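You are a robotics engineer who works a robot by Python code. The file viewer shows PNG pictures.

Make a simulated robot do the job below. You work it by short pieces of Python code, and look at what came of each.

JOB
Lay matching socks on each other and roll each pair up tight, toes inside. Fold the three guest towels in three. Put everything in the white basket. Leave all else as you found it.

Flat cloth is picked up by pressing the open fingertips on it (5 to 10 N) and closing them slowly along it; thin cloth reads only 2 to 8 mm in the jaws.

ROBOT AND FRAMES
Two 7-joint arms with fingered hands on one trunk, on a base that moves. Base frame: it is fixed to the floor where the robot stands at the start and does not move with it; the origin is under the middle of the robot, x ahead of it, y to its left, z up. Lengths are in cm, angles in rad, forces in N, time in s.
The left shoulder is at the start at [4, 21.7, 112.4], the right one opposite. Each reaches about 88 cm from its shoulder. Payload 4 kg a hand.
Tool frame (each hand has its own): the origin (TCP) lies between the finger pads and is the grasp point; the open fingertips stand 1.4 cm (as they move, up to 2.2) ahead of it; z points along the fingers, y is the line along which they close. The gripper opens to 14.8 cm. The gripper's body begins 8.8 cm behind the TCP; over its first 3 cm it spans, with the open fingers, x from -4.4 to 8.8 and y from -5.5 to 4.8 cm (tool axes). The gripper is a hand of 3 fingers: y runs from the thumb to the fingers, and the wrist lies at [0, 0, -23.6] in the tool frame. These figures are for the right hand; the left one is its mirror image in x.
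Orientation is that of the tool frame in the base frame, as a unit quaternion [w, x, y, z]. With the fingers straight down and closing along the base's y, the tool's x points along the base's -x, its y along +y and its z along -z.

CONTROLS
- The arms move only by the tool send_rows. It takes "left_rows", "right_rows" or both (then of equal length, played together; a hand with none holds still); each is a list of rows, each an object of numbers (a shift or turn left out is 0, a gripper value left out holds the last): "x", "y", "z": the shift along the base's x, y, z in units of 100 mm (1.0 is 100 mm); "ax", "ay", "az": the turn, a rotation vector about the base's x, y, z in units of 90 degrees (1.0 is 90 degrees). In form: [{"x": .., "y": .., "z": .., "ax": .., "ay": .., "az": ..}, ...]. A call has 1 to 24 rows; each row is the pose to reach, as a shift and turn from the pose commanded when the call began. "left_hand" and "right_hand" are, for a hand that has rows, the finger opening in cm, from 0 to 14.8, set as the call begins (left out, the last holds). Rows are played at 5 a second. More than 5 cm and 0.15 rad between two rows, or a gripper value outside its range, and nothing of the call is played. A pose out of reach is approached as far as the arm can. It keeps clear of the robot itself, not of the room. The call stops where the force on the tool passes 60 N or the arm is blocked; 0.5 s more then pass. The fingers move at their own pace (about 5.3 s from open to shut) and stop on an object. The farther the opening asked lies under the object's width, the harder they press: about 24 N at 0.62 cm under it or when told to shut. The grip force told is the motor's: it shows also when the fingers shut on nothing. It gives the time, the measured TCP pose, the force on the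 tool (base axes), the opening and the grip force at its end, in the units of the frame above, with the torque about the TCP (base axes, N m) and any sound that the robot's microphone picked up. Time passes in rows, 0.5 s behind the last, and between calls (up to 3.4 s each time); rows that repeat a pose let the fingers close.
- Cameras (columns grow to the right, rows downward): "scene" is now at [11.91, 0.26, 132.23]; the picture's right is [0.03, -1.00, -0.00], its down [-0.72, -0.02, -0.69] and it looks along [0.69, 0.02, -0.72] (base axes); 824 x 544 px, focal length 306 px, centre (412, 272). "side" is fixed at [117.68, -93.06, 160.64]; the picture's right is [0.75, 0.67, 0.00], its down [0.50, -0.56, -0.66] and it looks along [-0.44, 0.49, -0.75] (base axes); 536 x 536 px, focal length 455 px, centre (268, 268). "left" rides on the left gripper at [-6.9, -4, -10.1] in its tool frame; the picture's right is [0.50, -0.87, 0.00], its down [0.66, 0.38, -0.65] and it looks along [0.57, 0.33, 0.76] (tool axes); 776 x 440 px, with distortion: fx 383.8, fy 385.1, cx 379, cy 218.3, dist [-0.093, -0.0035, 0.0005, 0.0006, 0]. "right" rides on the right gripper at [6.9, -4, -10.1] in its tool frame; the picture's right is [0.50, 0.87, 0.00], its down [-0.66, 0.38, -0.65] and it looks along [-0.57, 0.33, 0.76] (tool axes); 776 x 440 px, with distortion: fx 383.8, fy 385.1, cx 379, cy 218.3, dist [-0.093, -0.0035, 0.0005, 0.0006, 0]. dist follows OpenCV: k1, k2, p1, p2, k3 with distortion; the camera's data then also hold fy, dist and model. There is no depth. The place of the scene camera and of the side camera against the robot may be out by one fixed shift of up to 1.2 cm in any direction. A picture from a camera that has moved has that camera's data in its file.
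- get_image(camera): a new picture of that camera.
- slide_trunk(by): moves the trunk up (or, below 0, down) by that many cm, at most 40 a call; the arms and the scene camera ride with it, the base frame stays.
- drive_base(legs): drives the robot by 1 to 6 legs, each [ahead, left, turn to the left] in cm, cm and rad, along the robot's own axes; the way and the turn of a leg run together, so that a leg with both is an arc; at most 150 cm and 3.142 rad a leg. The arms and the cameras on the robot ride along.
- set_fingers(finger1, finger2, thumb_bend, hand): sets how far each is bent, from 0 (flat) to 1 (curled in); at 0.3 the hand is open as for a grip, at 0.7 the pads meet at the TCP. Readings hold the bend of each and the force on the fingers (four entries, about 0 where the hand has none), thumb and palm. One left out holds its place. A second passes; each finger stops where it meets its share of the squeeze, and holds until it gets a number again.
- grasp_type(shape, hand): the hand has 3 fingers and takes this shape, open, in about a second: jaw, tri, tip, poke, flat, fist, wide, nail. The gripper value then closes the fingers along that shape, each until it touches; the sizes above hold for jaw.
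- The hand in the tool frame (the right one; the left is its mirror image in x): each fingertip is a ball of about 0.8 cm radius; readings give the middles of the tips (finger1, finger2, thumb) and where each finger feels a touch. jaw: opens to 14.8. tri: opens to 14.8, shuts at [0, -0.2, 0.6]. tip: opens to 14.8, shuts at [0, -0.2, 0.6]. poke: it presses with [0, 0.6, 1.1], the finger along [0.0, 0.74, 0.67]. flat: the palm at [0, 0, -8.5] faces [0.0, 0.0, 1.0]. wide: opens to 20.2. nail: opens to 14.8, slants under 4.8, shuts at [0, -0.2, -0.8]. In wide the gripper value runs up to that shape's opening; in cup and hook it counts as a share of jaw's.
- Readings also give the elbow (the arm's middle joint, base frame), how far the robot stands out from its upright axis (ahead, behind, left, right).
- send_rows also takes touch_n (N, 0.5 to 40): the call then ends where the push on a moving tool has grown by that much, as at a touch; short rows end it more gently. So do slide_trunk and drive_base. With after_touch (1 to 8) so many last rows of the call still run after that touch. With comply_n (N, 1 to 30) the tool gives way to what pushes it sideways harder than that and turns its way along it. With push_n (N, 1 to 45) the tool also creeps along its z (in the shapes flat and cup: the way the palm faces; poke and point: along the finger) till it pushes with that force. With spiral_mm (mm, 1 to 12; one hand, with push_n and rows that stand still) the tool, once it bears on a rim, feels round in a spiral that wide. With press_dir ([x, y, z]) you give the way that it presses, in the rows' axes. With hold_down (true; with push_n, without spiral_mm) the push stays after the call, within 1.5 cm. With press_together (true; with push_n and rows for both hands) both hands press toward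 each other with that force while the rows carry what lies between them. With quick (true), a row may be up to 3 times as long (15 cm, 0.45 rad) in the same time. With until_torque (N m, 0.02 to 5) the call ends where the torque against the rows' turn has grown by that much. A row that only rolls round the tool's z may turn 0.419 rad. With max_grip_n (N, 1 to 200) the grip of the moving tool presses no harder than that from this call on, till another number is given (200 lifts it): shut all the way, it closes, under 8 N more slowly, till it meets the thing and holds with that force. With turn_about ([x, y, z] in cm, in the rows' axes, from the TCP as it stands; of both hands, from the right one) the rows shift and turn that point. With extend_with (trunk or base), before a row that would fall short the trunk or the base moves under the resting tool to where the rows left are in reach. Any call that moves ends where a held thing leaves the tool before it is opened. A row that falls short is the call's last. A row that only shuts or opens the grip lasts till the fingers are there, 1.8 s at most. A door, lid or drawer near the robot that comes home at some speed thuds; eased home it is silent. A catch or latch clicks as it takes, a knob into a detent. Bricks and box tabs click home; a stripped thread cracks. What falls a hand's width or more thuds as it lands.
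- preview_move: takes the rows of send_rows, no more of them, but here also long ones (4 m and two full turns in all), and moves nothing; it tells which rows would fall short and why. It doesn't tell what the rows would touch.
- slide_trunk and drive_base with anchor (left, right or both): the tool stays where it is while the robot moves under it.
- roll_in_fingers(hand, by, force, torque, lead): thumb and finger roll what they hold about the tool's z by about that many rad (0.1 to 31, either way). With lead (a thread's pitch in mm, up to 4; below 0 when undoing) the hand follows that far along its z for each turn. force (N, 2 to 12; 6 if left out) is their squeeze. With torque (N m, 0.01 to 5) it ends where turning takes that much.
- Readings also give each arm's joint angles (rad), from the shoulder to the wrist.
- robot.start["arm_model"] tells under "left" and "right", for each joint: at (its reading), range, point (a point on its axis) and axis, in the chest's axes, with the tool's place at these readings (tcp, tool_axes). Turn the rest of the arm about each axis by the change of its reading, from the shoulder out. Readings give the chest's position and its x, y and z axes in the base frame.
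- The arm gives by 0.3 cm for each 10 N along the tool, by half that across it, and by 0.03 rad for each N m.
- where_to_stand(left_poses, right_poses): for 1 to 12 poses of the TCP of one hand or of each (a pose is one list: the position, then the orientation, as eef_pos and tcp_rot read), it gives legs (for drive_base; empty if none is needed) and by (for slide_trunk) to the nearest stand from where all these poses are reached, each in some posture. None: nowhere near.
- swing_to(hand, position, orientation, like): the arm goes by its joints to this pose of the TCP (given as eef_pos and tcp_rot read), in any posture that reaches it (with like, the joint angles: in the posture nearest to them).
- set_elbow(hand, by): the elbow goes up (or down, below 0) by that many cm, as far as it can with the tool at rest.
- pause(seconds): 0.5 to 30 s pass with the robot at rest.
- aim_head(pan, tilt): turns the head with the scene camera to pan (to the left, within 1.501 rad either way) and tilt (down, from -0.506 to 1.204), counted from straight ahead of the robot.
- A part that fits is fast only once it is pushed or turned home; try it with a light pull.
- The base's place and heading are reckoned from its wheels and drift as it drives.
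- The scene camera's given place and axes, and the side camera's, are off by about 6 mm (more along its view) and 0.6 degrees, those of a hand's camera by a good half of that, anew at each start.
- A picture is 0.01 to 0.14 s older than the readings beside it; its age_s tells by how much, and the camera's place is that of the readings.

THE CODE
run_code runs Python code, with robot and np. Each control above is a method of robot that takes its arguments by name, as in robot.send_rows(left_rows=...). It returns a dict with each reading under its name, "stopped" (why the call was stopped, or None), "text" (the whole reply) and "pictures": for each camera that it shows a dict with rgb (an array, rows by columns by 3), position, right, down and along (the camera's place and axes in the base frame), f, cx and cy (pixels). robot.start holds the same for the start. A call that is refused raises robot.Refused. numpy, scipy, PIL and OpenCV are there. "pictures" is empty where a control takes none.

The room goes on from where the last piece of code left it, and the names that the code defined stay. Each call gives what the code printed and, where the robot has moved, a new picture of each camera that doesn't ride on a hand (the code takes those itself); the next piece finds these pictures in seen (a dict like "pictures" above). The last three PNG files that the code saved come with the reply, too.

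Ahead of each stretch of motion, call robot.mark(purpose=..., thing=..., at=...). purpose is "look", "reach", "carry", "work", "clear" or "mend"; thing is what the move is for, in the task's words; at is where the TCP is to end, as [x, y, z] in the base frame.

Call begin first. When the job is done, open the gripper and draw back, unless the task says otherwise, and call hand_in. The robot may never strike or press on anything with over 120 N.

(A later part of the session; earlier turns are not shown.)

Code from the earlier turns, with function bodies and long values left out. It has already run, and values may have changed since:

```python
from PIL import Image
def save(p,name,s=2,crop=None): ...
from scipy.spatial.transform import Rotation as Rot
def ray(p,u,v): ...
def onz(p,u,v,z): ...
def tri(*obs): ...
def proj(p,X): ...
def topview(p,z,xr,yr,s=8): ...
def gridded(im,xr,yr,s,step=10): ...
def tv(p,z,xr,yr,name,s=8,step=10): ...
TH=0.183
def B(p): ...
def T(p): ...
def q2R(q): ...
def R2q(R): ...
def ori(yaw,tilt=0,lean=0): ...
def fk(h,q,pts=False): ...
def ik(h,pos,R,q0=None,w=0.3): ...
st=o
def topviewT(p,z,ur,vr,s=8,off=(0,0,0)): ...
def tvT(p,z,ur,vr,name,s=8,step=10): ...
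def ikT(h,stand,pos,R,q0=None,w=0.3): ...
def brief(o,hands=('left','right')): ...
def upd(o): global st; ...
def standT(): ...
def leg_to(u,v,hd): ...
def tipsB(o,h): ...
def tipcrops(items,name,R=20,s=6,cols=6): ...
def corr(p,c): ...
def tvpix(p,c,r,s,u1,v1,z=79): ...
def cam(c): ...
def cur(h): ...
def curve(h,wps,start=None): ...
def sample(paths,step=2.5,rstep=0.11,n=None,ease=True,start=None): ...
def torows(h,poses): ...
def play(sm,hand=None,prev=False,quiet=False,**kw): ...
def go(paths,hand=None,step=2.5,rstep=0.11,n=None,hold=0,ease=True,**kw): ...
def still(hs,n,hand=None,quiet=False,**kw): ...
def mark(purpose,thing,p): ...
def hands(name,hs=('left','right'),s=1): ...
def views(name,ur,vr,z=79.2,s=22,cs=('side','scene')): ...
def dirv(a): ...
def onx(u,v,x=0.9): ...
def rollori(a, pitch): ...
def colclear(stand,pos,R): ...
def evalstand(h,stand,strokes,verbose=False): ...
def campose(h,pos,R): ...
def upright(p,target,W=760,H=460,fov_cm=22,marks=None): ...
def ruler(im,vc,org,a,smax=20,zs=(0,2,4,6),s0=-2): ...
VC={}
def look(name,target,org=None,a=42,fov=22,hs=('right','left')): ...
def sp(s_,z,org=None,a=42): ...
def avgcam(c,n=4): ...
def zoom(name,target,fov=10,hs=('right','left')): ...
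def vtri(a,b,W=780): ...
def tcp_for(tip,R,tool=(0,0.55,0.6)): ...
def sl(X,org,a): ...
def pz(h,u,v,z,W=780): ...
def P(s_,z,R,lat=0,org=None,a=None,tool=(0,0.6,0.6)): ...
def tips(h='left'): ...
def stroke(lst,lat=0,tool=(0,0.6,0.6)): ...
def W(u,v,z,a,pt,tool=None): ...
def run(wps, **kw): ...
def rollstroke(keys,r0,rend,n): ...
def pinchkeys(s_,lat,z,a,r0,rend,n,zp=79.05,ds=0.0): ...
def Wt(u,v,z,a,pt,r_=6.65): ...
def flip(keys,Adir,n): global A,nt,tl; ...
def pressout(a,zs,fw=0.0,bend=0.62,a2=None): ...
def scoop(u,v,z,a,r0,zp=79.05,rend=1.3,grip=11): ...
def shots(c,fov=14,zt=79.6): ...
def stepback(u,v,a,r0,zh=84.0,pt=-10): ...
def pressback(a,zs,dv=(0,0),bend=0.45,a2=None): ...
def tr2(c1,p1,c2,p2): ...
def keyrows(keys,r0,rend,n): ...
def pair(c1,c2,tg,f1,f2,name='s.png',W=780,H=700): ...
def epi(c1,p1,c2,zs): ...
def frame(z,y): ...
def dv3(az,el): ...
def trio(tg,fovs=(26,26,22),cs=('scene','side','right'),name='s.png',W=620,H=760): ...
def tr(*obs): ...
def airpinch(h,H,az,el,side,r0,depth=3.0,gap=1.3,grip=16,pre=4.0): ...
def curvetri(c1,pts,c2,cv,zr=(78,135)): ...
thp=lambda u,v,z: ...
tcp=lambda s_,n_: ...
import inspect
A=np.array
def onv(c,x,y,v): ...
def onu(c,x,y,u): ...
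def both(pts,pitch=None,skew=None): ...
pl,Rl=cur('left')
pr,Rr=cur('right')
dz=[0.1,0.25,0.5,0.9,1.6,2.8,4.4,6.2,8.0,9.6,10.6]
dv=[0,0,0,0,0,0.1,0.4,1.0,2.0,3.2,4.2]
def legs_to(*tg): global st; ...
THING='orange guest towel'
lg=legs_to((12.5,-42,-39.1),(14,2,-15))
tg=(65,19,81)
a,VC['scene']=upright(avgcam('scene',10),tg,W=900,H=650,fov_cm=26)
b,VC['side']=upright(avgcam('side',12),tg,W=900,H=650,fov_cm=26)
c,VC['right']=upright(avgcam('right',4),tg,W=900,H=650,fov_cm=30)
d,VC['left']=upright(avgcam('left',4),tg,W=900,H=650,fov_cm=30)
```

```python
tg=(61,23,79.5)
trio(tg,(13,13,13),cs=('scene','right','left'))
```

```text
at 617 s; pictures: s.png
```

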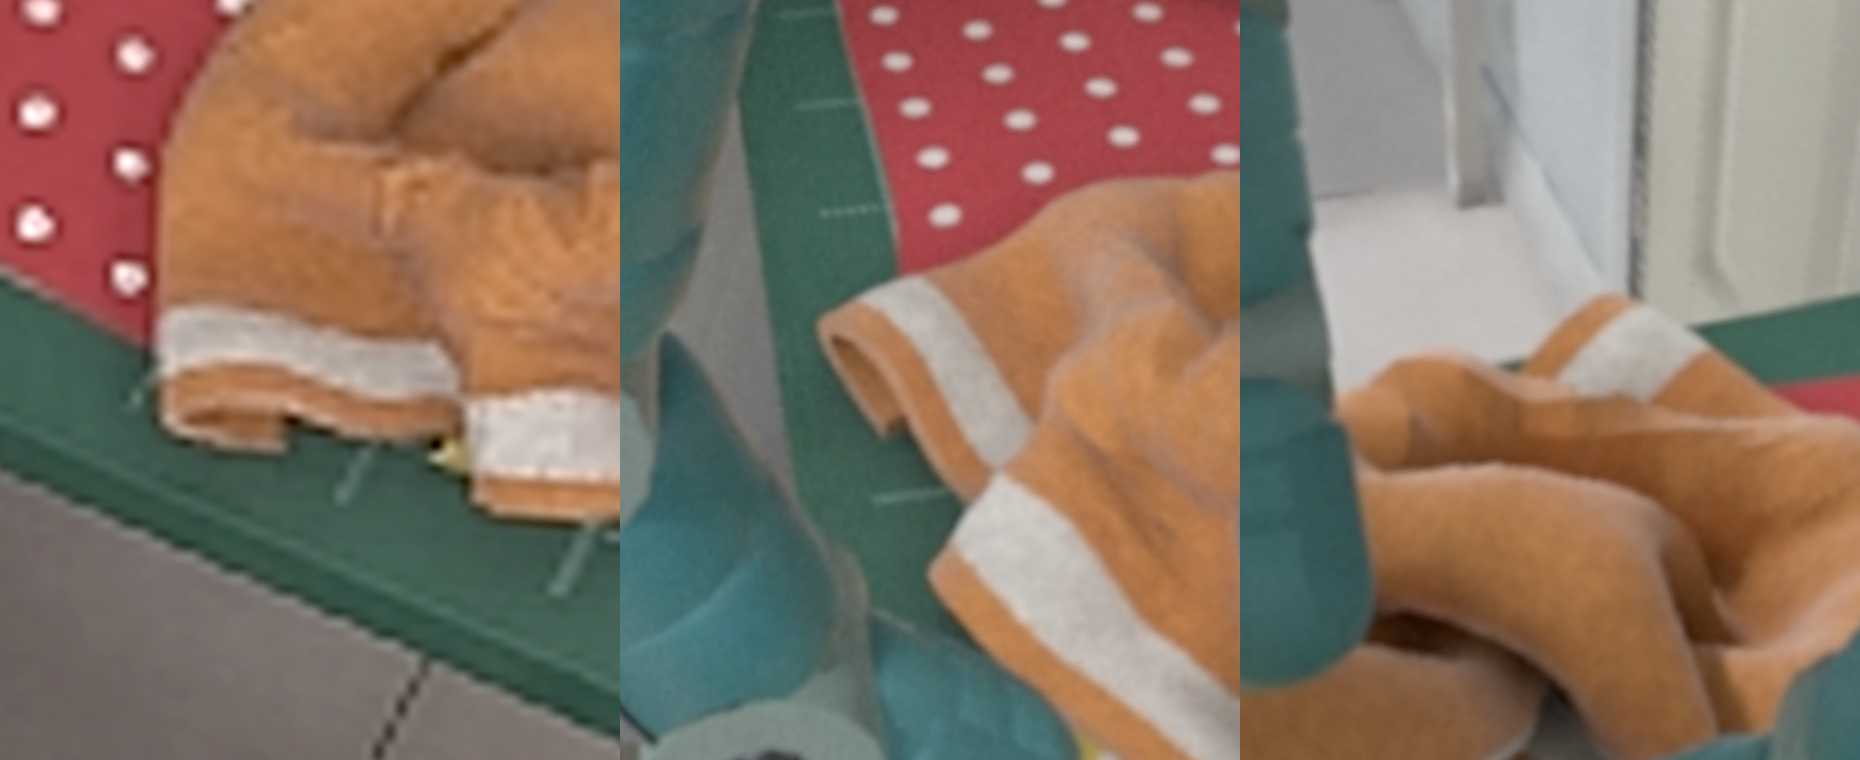

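```python
print('corner B',tr(('scene',283,452),('right',886-620,436)))
print('loop outer',tr(('scene',161,400),('right',820-620,325),('left',1610-1240,294)))
print('stripe far at crest',tr(('scene',165,312),('right',915-620,277),('left',1708-1240,345)))
print('stripe near at crest',tr(('scene',160,375),('right',858-620,296),('left',1640-1240,302)))
print('pleat corner',tr(('scene',477,512),('right',930-620,575)))
print('pleat stripe',tr(('scene',467,402),('right',997-620,474)))
print('dots',tr(('scene',128,276),('right',945-620,215)),tr(('scene',35,224),('right',932-620,157)))
print('red edge',T(onz(VC['scene'],145,348,78.2)),T(onz(VC['right'],900-620,270,78.2)), 'yellow corner',T(onz(VC['scene'],430,460,78.2)))
for x,y in [(250,330),(330,360),(420,365)]:
    print([T(onz(VC['scene'],x,y,z)).round(1) for z in (79,80,81)])
for x,y in [(920,320),(960,380),(1000,435)]:
    print([T(onz(VC['right'],x-620,y,z)).round(1) for z in (79,80,81)])
```

```text
corner B (array([60.05, 23.17, 77.83]), array([0.02, 0.02]))
loop outer (array([58.92, 25.18, 79.75]), array([0.32, 0.21, 0.17]))
stripe far at crest (array([61.12, 26.45, 79.61]), array([0.06, 0.14, 0.11]))
stripe near at crest (array([59.62, 25.59, 79.92]), array([0.2 , 0.21, 0.14]))
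pleat corner (array([60.3 , 18.75, 78.32]), array([0.02, 0.02]))
pleat stripe (array([61.79, 19.75, 79.87]), array([0.01, 0.01]))
dots (array([61.79, 27.65, 79.95]), array([0.43, 0.43])) (array([61.94, 29.99, 80.01]), array([0.35, 0.35]))
red edge [60.79398056 26.86574907 78.2       ] [61.16588844 28.36446368 78.2       ] yellow corner [61.05744039 20.19575712 78.2       ]
[array([61.8, 24.8, 79. ]), array([61.3, 24.5, 80. ]), array([60.7, 24.3, 81. ])]
[array([61.9, 23. , 79. ]), array([61.4, 22.7, 80. ]), array([60.8, 22.5, 81. ])]
[array([62.6, 21.2, 79. ]), array([62.1, 21. , 80. ]), array([61.6, 20.8, 81. ])]
[array([61.2, 25.5, 79. ]), array([61. , 24.4, 80. ]), array([60.8, 23.2, 81. ])]
[array([61.7, 23.4, 79. ]), array([61.5, 22.4, 80. ]), array([61.3, 21.3, 81. ])]
[array([62.2, 21.6, 79. ]), array([62. , 20.7, 80. ]), array([61.8, 19.7, 81. ])]
at 617 s; pictures: none, as the robot has not moved
```

```python
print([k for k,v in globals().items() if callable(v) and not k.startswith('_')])
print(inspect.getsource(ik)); 
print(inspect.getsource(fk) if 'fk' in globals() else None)
print(T(st['left_elbow']),T(st['right_elbow']))
sc=avgcam('scene');sd=avgcam('side')
Image.fromarray(np.hstack([tvT(sc,78.0,(40,115),(20,75),None,10,5),tvT(sd,78.0,(40,115),(20,75),None,10,5),tvT(sc,0,(20,95),(20,75),None,10,5)])).save('c.png')
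```

```text
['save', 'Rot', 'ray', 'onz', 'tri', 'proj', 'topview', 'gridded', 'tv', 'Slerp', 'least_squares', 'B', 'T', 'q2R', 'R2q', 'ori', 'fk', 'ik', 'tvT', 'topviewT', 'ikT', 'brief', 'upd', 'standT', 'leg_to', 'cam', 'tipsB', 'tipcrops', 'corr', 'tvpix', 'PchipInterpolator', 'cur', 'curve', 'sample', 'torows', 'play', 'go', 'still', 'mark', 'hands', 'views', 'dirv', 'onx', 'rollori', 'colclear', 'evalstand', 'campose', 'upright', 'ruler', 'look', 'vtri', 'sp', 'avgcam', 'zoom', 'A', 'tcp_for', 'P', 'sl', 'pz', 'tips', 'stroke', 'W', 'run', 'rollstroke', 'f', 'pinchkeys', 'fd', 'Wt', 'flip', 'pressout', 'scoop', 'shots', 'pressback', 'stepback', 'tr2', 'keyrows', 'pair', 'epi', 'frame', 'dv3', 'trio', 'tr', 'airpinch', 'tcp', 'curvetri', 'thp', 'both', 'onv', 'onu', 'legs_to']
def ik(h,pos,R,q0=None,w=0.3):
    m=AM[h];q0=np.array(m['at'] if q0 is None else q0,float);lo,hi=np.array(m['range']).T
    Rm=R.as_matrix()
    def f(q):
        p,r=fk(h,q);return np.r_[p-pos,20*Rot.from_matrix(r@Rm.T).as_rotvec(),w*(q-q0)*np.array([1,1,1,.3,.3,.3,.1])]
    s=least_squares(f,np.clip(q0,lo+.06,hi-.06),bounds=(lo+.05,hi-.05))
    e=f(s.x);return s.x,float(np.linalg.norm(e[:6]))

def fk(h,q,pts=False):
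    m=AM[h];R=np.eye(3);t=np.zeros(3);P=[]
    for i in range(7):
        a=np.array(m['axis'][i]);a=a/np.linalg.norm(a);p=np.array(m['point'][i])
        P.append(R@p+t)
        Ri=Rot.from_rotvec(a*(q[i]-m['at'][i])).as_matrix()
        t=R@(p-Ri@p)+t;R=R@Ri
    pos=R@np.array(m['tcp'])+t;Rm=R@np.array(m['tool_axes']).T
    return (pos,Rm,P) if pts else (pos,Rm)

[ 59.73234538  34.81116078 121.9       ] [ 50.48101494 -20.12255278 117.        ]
at 617 s; pictures: c.png
```

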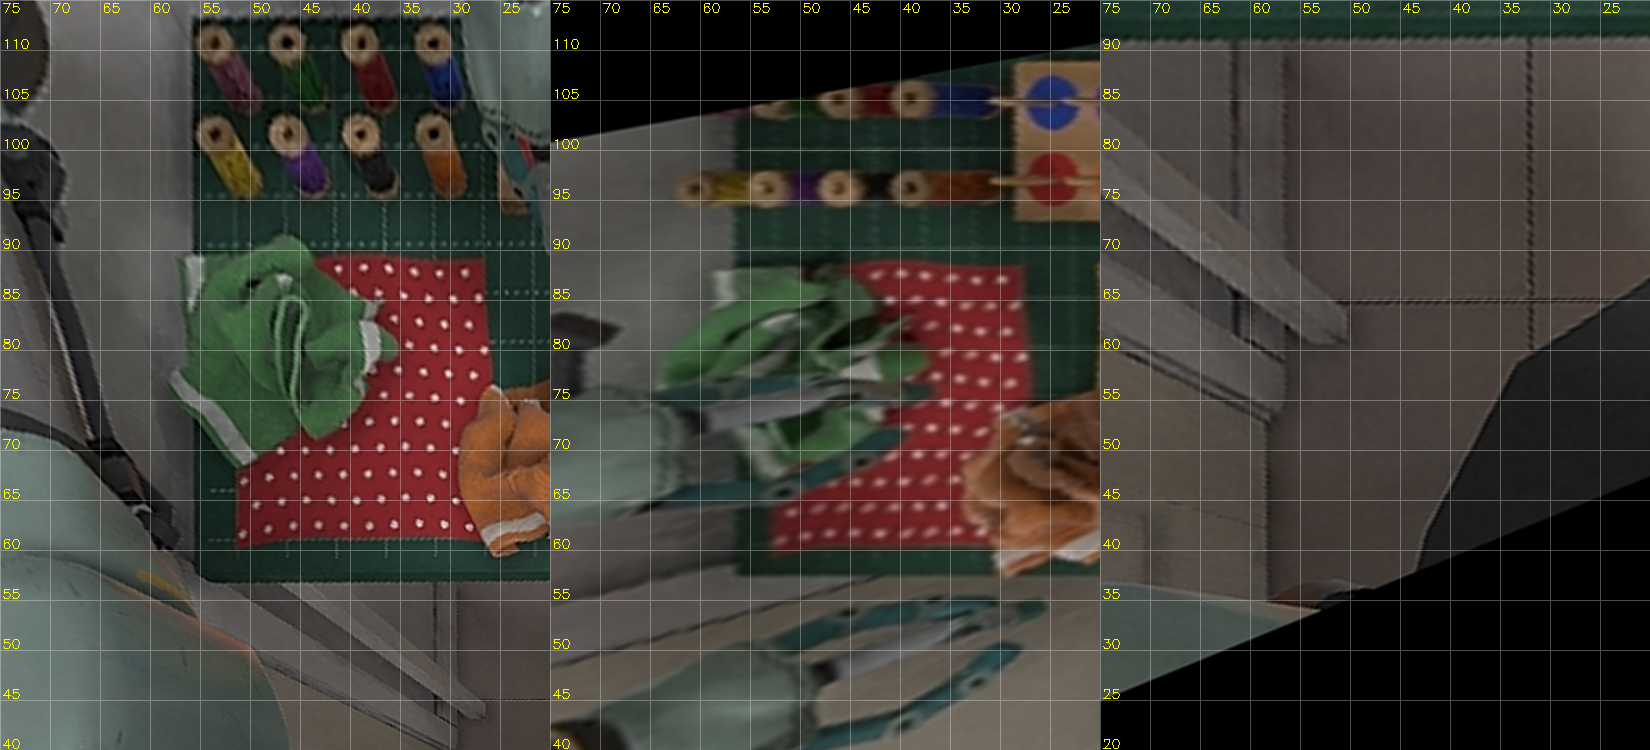

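```python
def elbowT(h,stand,pos,R,q0=None):
    q0=st[h+'_joint angles'] if q0 is None else q0
    q,e=ikT(h,stand,pos,R,A(q0),0.3);p,r,P_=fk(h,q,True)
    u,v,hd,cz=stand;Rh=Rot.from_euler('z',hd,degrees=True)
    f=lambda x:(Rh.apply(x+[0.85,0,-0.5])+[u,v,cz]).round(1)
    return q.round(2),round(e,2),f(P_[1]),f(P_[3]),f(P_[5])
s0=standT()
print(elbowT('left',s0,*cur('left')))
for s in (s0,(6,-6,-15,121.9)):
  for p,R in [((60.5,27.1,80),ori(105)),((60.5,27.1,80),ori(105,12,-30)),((66,19,105),ori(105)),((66,17,122),ori(90,20,180))]:
    print(s[:3],p,elbowT('left',s,p,R))
print('right hand instead')
for yw_ in (105,285):
    print(elbowT('right',s0,(60.5,27.1,80),ori(yw_)))
```

```text
(array([ 1.59,  0.68, -1.82,  1.32, -1.97,  1.6 , -0.67]), 0.0, array([ 25.5,  22.5, 121.5]), array([ 60. ,  34.7, 121.4]), array([ 79.4,  15.5, 115.4]))
(np.float64(15.74), np.float64(2.67), np.float64(-14.84)) (60.5, 27.1, 80) (array([ 1.41,  1.14, -2.02,  2.04, -2.28,  1.28, -0.41]), 0.0, array([ 25.5,  22.5, 121.5]), array([ 50.4,  49.1, 117.5]), array([ 60.5,  27.1, 103.6]))
(np.float64(15.74), np.float64(2.67), np.float64(-14.84)) (60.5, 27.1, 80) (array([ 1.42,  1.02, -2.  ,  1.88, -2.13,  1.47, -0.59]), 0.0, array([ 25.5,  22.5, 121.5]), array([ 53.3,  46. , 117.1]), array([ 64.7,  24.6, 103.1]))
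(np.float64(15.74), np.float64(2.67), np.float64(-14.84)) (66, 19, 105) (array([ 1.83,  0.97, -1.69,  1.97, -2.04,  1.96, -0.7 ]), 0.0, array([ 25.5,  22.5, 121.5]), array([ 54.4,  44.4, 127.1]), array([ 66. ,  19. , 128.6]))
(np.float64(15.74), np.float64(2.67), np.float64(-14.84)) (66, 17, 122) (array([ 2.12,  0.9 , -1.5 ,  2.02, -2.2 ,  2.27, -1.01]), 0.0, array([ 25.5,  22.5, 121.5]), array([ 52.9,  42.9, 134.9]), array([ 57.9,  17. , 144.1]))
(6, -6, -15) (60.5, 27.1, 80) (array([ 1.42,  1.15, -1.97,  1.58, -1.98,  1.22, -0.93]), 0.0, array([ 15.8,  13.8, 121.5]), array([ 40.6,  40.6, 117.8]), array([ 60.5,  27.1, 103.6]))
(6, -6, -15) (60.5, 27.1, 80) (array([ 1.41,  1.02, -1.96,  1.4 , -1.96,  1.48, -1.09]), 0.0, array([ 15.8,  13.8, 121.5]), array([ 43.9,  36.9, 117. ]), array([ 64.7,  24.6, 103.1]))
(6, -6, -15) (66, 19, 105) (array([ 1.82,  1.  , -1.73,  1.53, -2.1 ,  2.  , -1.19]), 0.0, array([ 15.8,  13.8, 121.5]), array([ 44.2,  36.4, 126.5]), array([ 66. ,  19. , 128.6]))
(6, -6, -15) (66, 17, 122) (array([ 2.08,  1.  , -1.56,  1.67, -2.31,  2.21, -1.43]), 0.0, array([ 15.8,  13.8, 121.5]), array([ 42.1,  36.8, 132.4]), array([ 57.9,  17. , 144.1]))
right hand instead
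(array([ 1.03, -0.35, -1.57,  1.21, -2.57,  1.47,  2.19]), 8.92, array([ 14.4, -19.3, 121.5]), array([ 45.9, -11.8, 104.4]), array([ 55.7,  14.3, 102.7]))
(array([ 1.03, -0.35, -1.57,  1.21, -2.57,  1.47, -0.95]), 8.92, array([ 14.4, -19.3, 121.5]), array([ 45.9, -11.8, 104.4]), array([ 55.7,  14.3, 102.7]))
at 617 s; pictures: none, as the robot has not moved
```

```python
tg=(79,48,80)
G0={c:avgcam(c,10) for c in ('scene','side','right','left')}
ims=[upright(G0[c],tg,W=900,H=650,fov_cm=28)[0] for c in ('scene','side')]
Image.fromarray(np.hstack(ims)).save('b.png')
mark('reach',THING,(60.55,27.1,80))
upd(robot.drive_base(legs=legs_to((10,-6,-15))));print(standT())
Rg=ori(105)
Lw=[(A([68,16,90.5]),ori(113)),(A([61.2,26.3,85.0]),Rg)]
r=go({'left':Lw},prev=True)
if 'every row is in reach' in r['text']:
    go({'left':Lw},step=2.2)
    upd(robot.set_fingers(hand='left',finger1=0.68,finger2=0.68,thumb_bend=0.505))
    print(T(st['left_elbow']),T(tipsB(st,'left')).round(2))
    trio((61,24,79.5),(16,16,16),cs=('scene','right','left'))
```

```text
(np.float64(10.26), np.float64(-5.97), np.float64(-15.13), 121.91)
12 rows; every row is in reach
left fingertips at the last pose, as now bent (base frame): [[56.7, 38.9, 84.5], [52.9, 37.1, 84.5], [56.4, 34.8, 84.5]]
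t 622.3 stopped: None
  left T [61.11 26.2  85.05] F [0.0, -1.0, 0.2] w 3.09 gf 0.1 bend [0.61, 0.61, 0.62] ff [0.1, 0.1, 0.0, 0.1, 0.0, 0.0] q [ 1.5   1.27 -1.92  1.83 -2.1   1.39 -0.86]
[ 41.44965636  43.17795719 120.        ] [[61.94 27.13 84.55]
 [60.04 26.51 84.48]
 [62.2  21.98 84.45]]
at 623 s; pictures: scene, side, b.png, s.png
```

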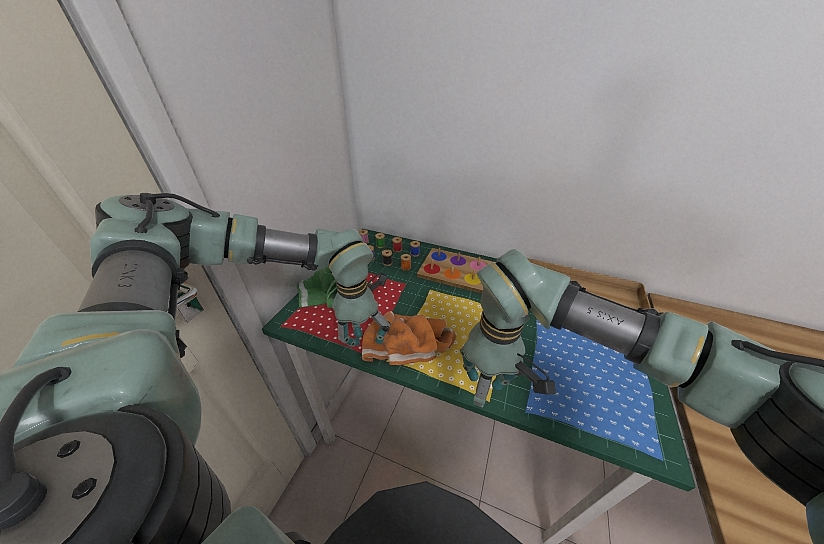

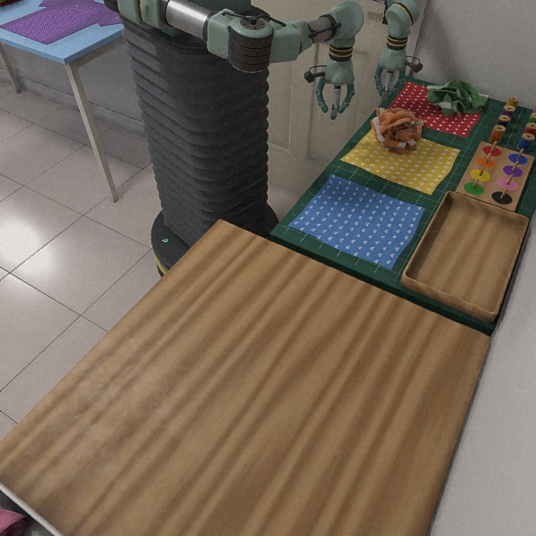

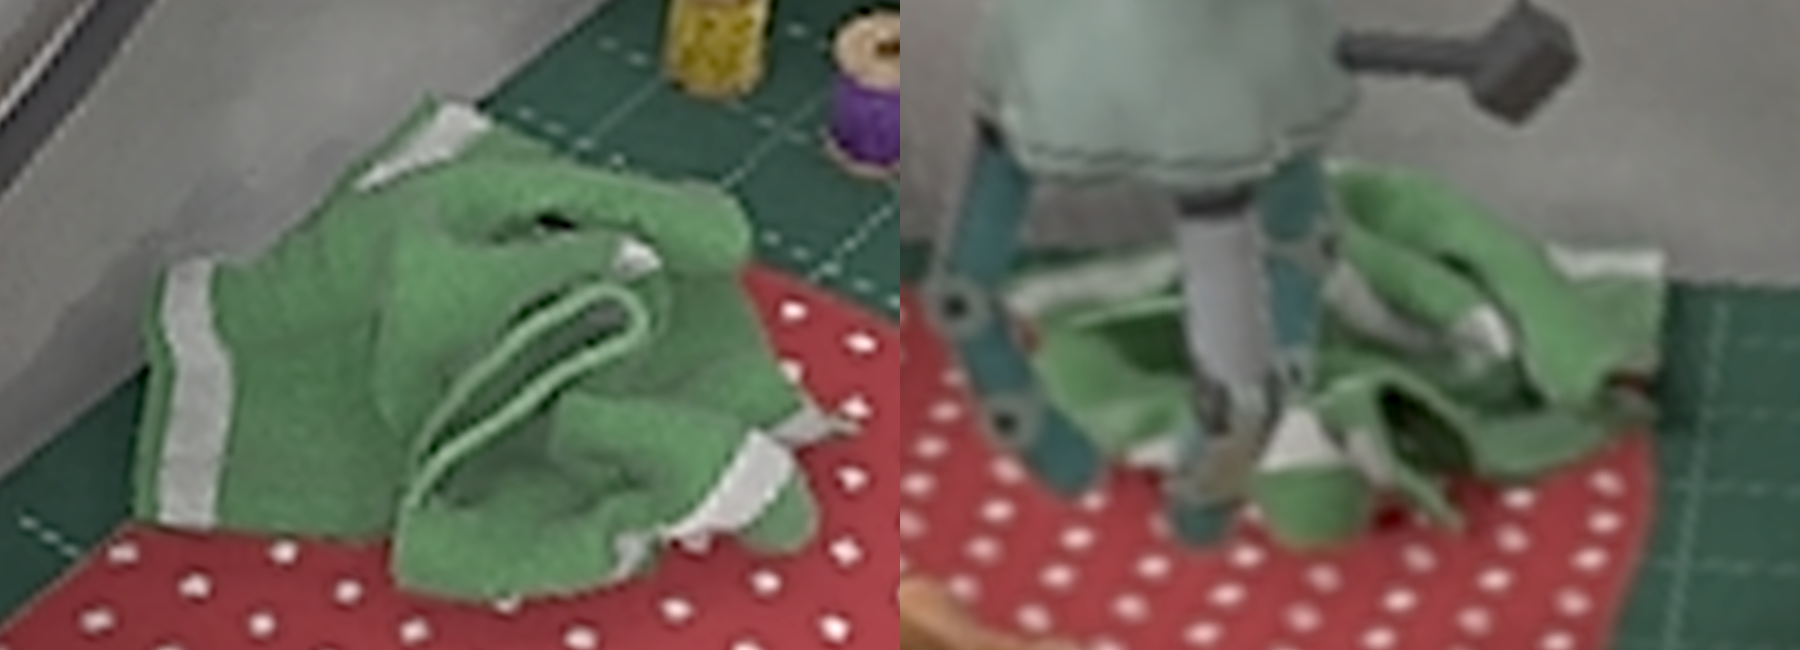

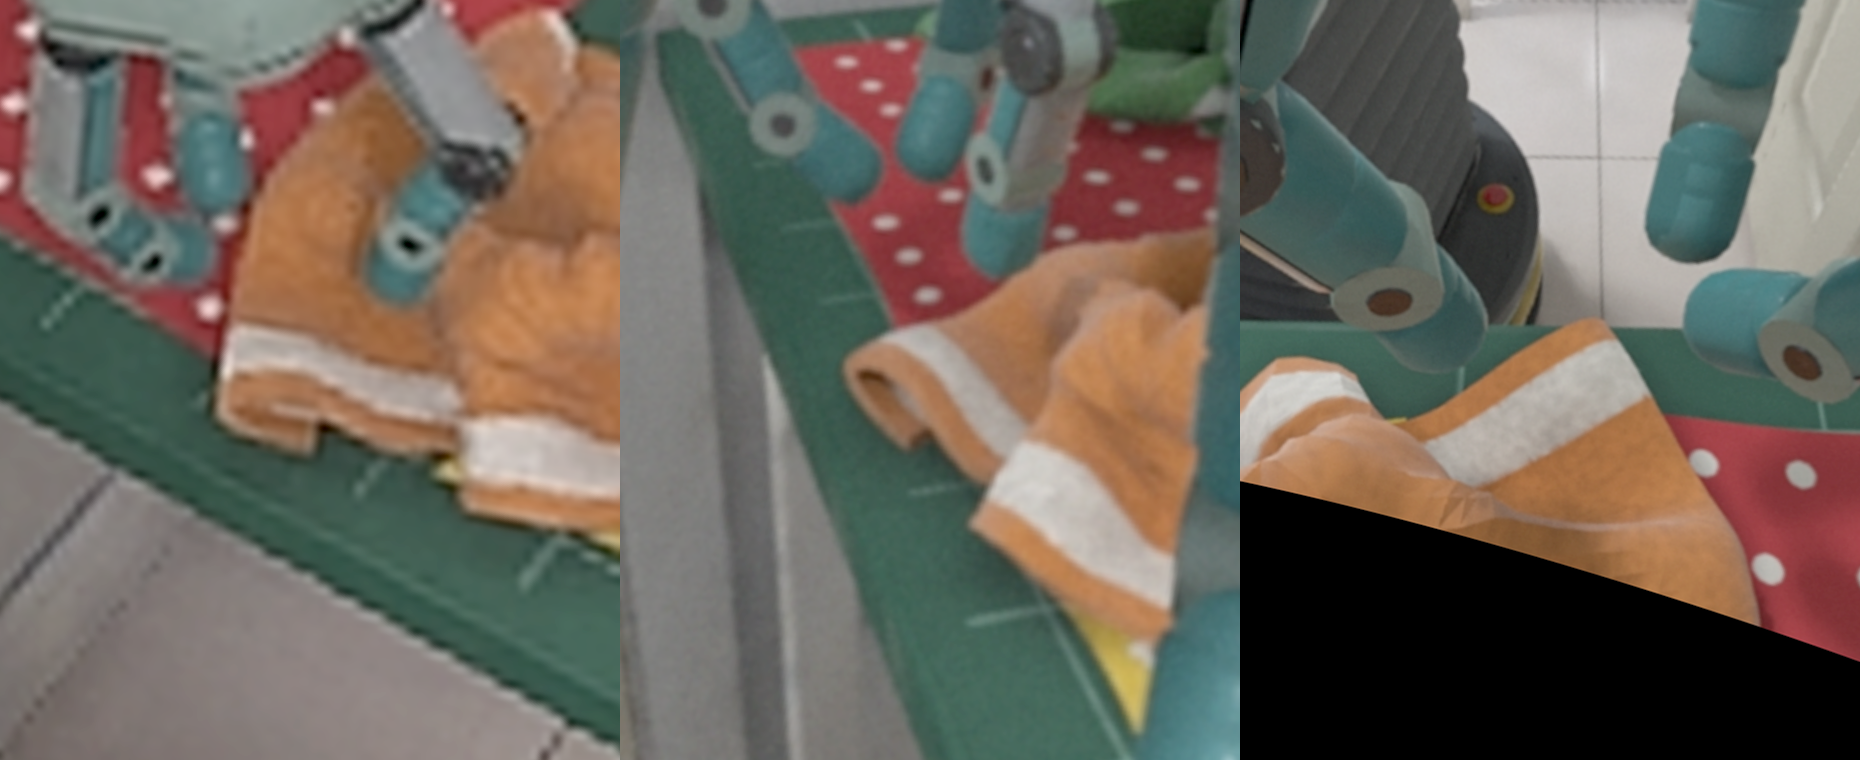

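```python
print('corner B',tr(('scene',313,455),('right',908-620,448)))
print('loop outer',tr(('scene',218,408),('right',845-620,368),('left',1602-1240,319)))
print('stripe far at crest',tr(('scene',233,322),('right',932-620,325),('left',1650-1240,396)))
print('stripe near at crest',tr(('scene',220,372),('right',880-620,342),('left',1613-1240,340)))
for x,y in [(1700,445),(1750,545),(1620,345),(1660,410)]: print([T(onz(VC['left'],x-1240,y,z)).round(1) for z in (78.2,79.3)])
Image.fromarray(np.hstack([tvT(avgcam(c),79.5,(55,70),(17,33),None,36,1) for c in ('scene','right','left')])).save('c.png')
```

```text
corner B (array([60.12, 23.26, 77.94]), array([0.11, 0.11]))
loop outer (array([59.04, 25.43, 79.36]), array([0.09, 0.04, 0.06]))
stripe far at crest (array([61.54, 26.59, 79.59]), array([0.19, 0.25, 0.11]))
stripe near at crest (array([59.93, 25.77, 79.76]), array([0.25, 0.19, 0.16]))
[array([62.2, 28. , 78.2]), array([62.6, 27.8, 79.3])]
[array([64.8, 29.1, 78.2]), array([65.1, 28.8, 79.3])]
[array([59.2, 26. , 78.2]), array([59.8, 25.8, 79.3])]
[array([61.2, 27. , 78.2]), array([61.7, 26.8, 79.3])]
at 623 s; pictures: c.png
```

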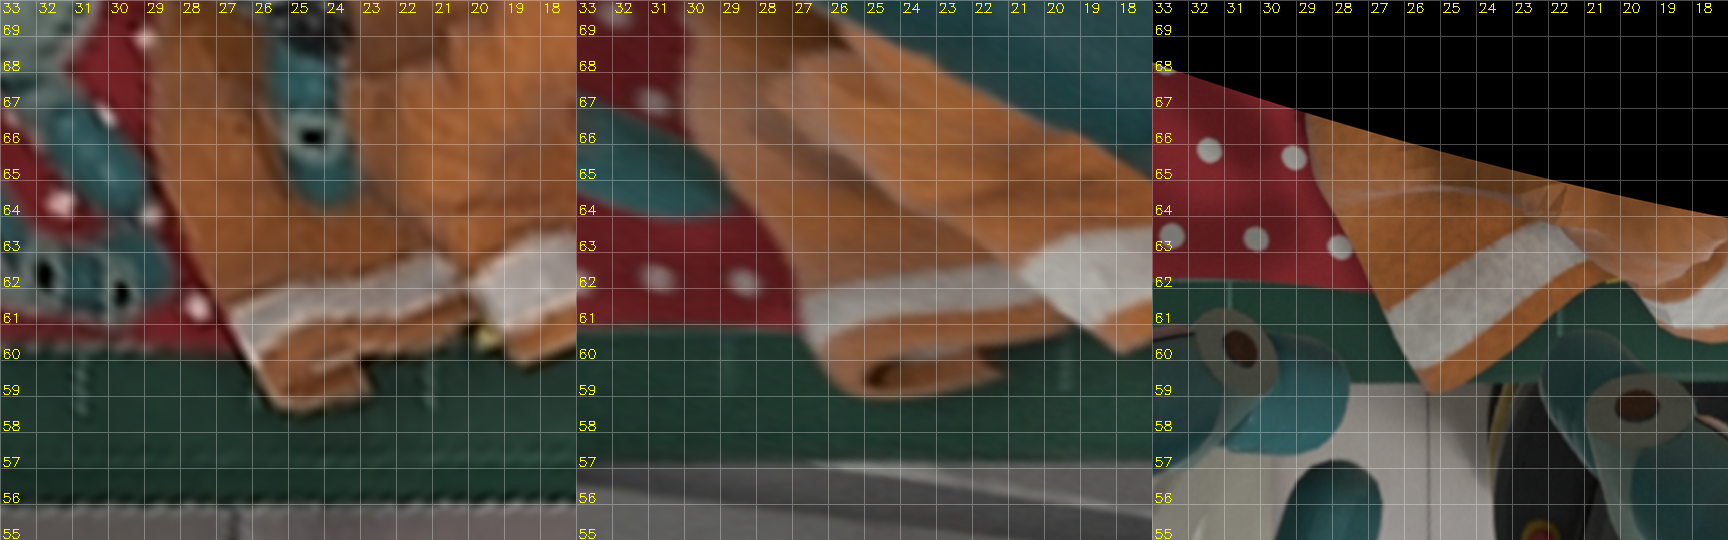

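```python
Rg=ori(118)
mark('reach',THING,(60.58,26.92,80))
go({'left':[(A([60.58,26.92,82.2]),Rg)]},step=1.2,quiet=True)
go({'left':[(A([60.58,26.92,80.0]),Rg)]},step=0.5,ease=False,touch_n=4)
print(T(tipsB(st,'left')).round(2))
mark('work',THING,(60.58,26.92,80))
still(('left',),13,hand={'left':0},max_grip_n=16)
print(T(tipsB(st,'left')).round(2))
trio((61,25,79.5),(16,16,16),cs=('scene','right','left'))
```

```text
t 626.1 stopped: None
  left T [60.61 26.92 80.01] F [0.2, -0.7, 0.2] w 3.67 gf 0.1 bend [0.68, 0.68, 0.51] ff [0.0, 0.0, 0.0, 0.1, 0.0, 0.0] q [ 1.35  1.24 -1.9   1.76 -2.11  1.25 -0.58]
[[61.2  28.   79.48]
 [59.49 26.98 79.41]
 [62.76 22.93 79.41]]
t 630.9 stopped: None
  left T [60.65 26.86 80.12] F [1.5, -1.7, 2.9] w 0.41 gf 15.9 bend [0.71, 0.71, 0.64] ff [0.0, 0.0, 0.0, 0.0, 0.1, 0.0] q [ 1.35  1.25 -1.9   1.76 -2.11  1.25 -0.59]
[[61.16 26.97 79.43]
 [60.16 26.61 79.3 ]
 [61.62 25.15 79.5 ]]
at 631 s; pictures: scene, side, s.png
```

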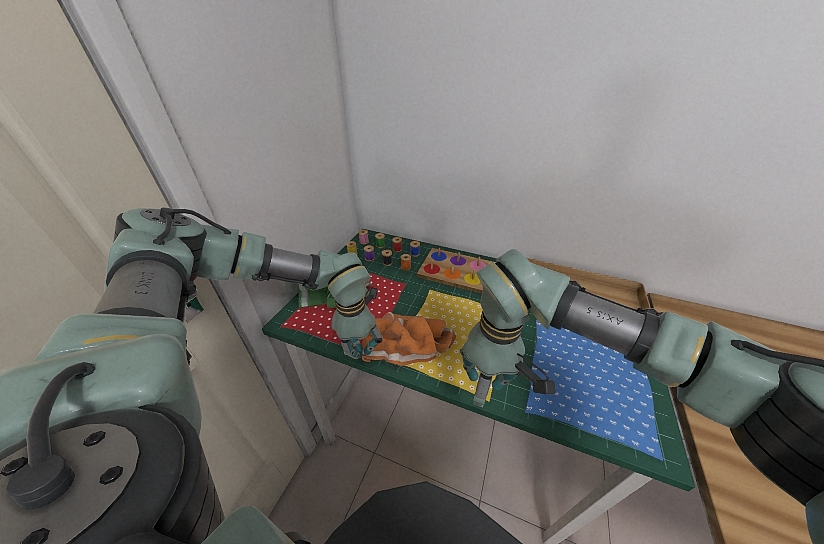

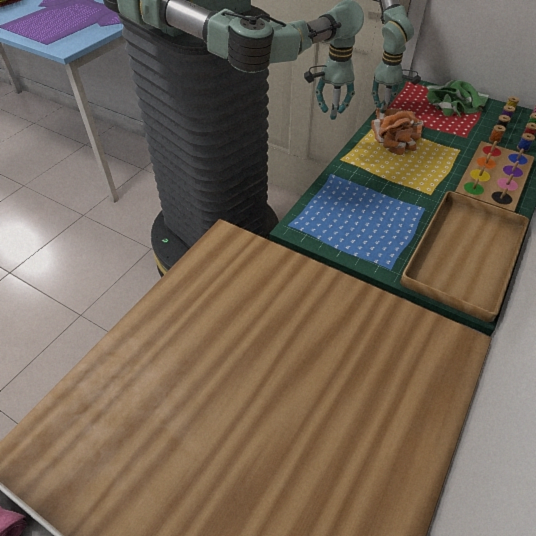

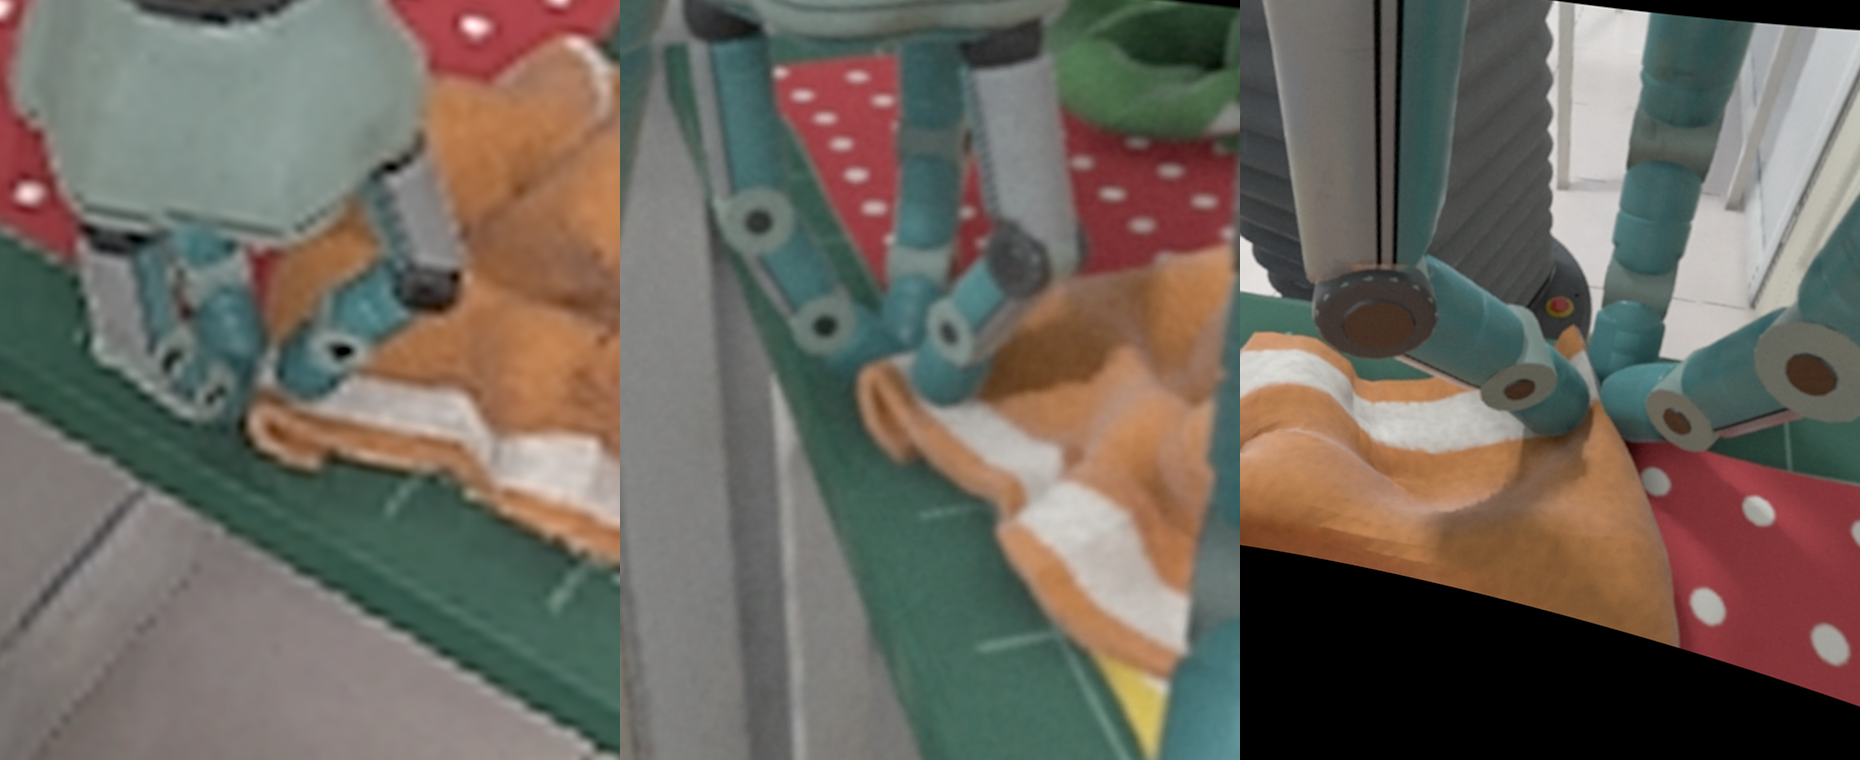

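```python
mark('carry',THING,(63,23.5,89))
go({'left':[(A([60.9,26.5,83]),Rg),(A([63,23.5,89]),ori(110))]},step=1.2)
trio((63,22,82),(26,26,26),cs=('scene','right','left'))
```

```text
t 633.4 stopped: None
  left T [62.98 23.5  88.87] F [0.0, 0.5, -0.5] w 0.37 gf 15.9 bend [0.71, 0.71, 0.64] ff [0.1, 0.0, 0.0, 0.1, 0.0, 0.0] q [ 1.61  1.21 -1.92  1.82 -2.07  1.5  -0.78]
at 633 s; pictures: scene, side, s.png
```

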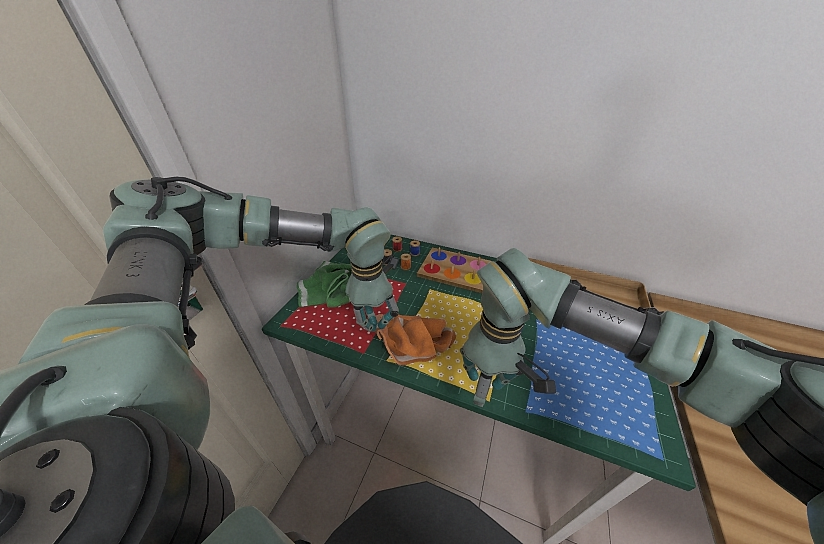

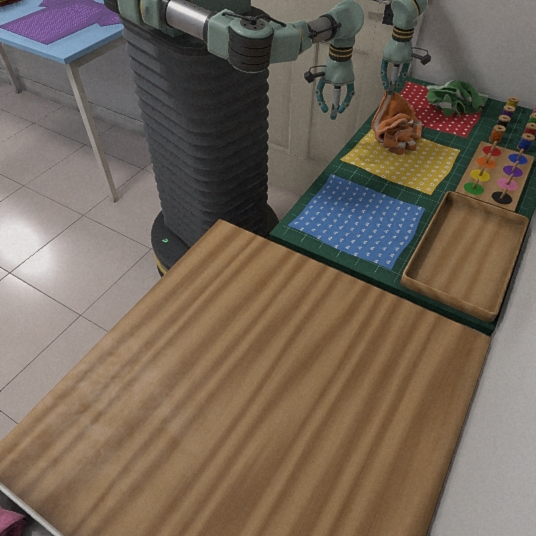

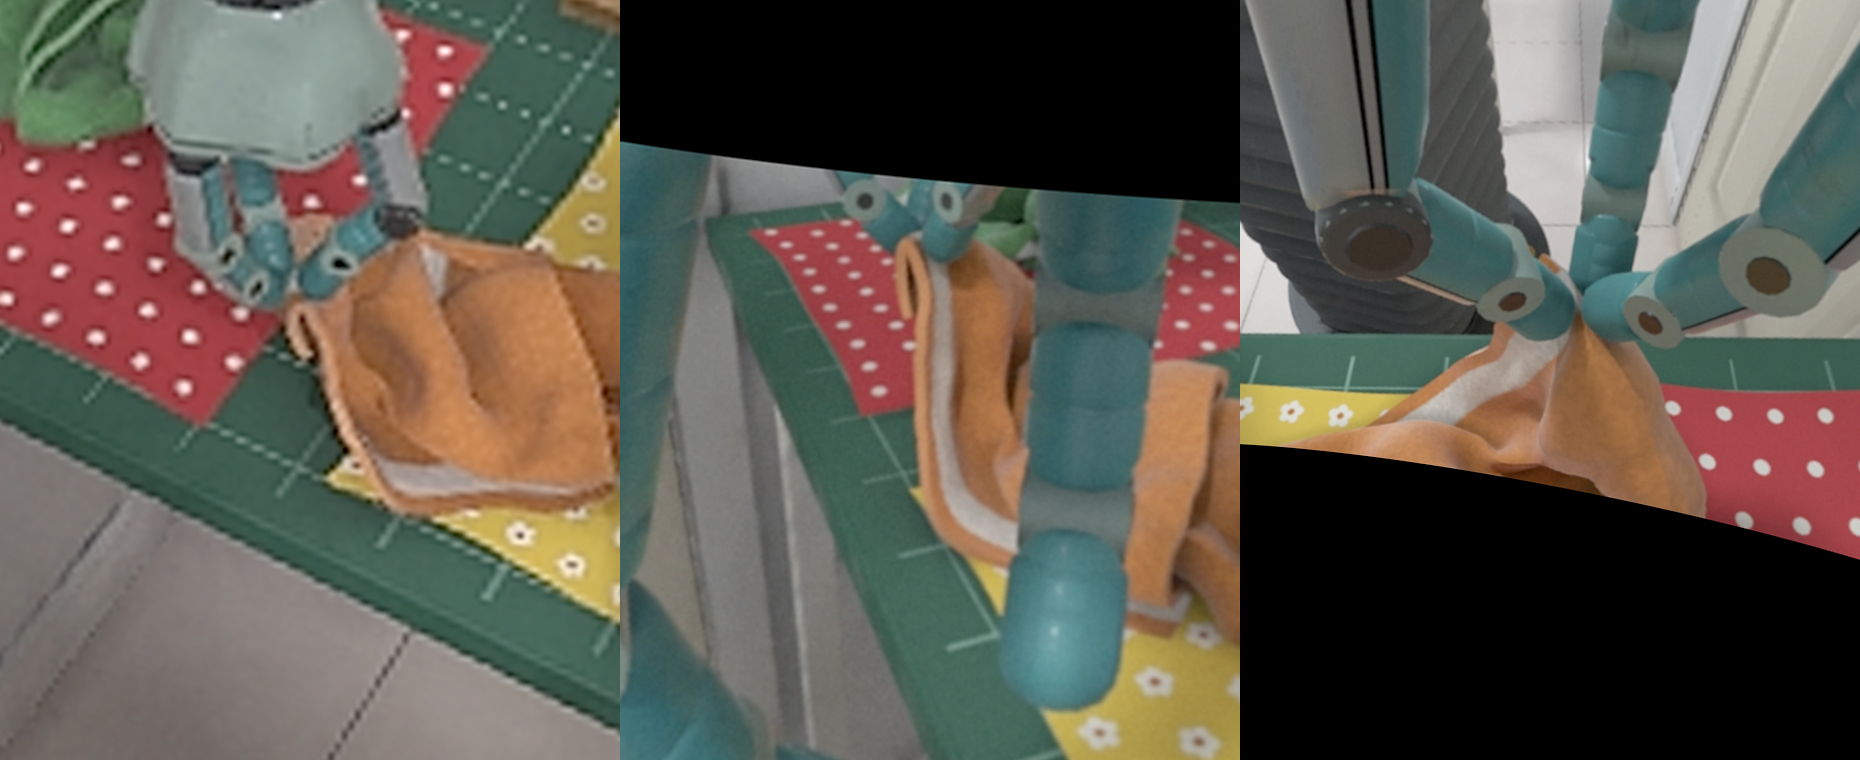

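```python
Lw=[(A([66,19,98]),ori(112)),(A([68,16,110]),ori(114,6,200)),(A([68.5,15,124]),ori(114,14,200))]
r=go({'left':Lw},prev=True)
if 'every row is in reach' in r['text']:
    mark('carry',THING,Lw[-1][0])
    go({'left':Lw},step=2.0)
    print(T(st['left_elbow']))
    trio((68,15,102),(50,50,50),cs=('scene','side','right'))
```

```text
17 rows; every row is in reach
left fingertips at the last pose, as now bent (base frame): [[65.1, 27.5, 123.5], [64.4, 26.9, 123.1], [65.8, 25.8, 123.5]]
t 638.1 stopped: None
  left T [ 68.52  15.07 124.01] F [-0.2, -0.7, -0.3] w 0.37 gf 16.5 bend [0.71, 0.71, 0.64] ff [0.1, 0.1, 0.0, 0.0, 0.0, 0.0] q [ 2.33  0.86 -1.9   1.59 -2.1   2.19 -1.  ]
[ 45.43485416  33.38928013 139.        ]
at 639 s; pictures: scene, side, s.png
```

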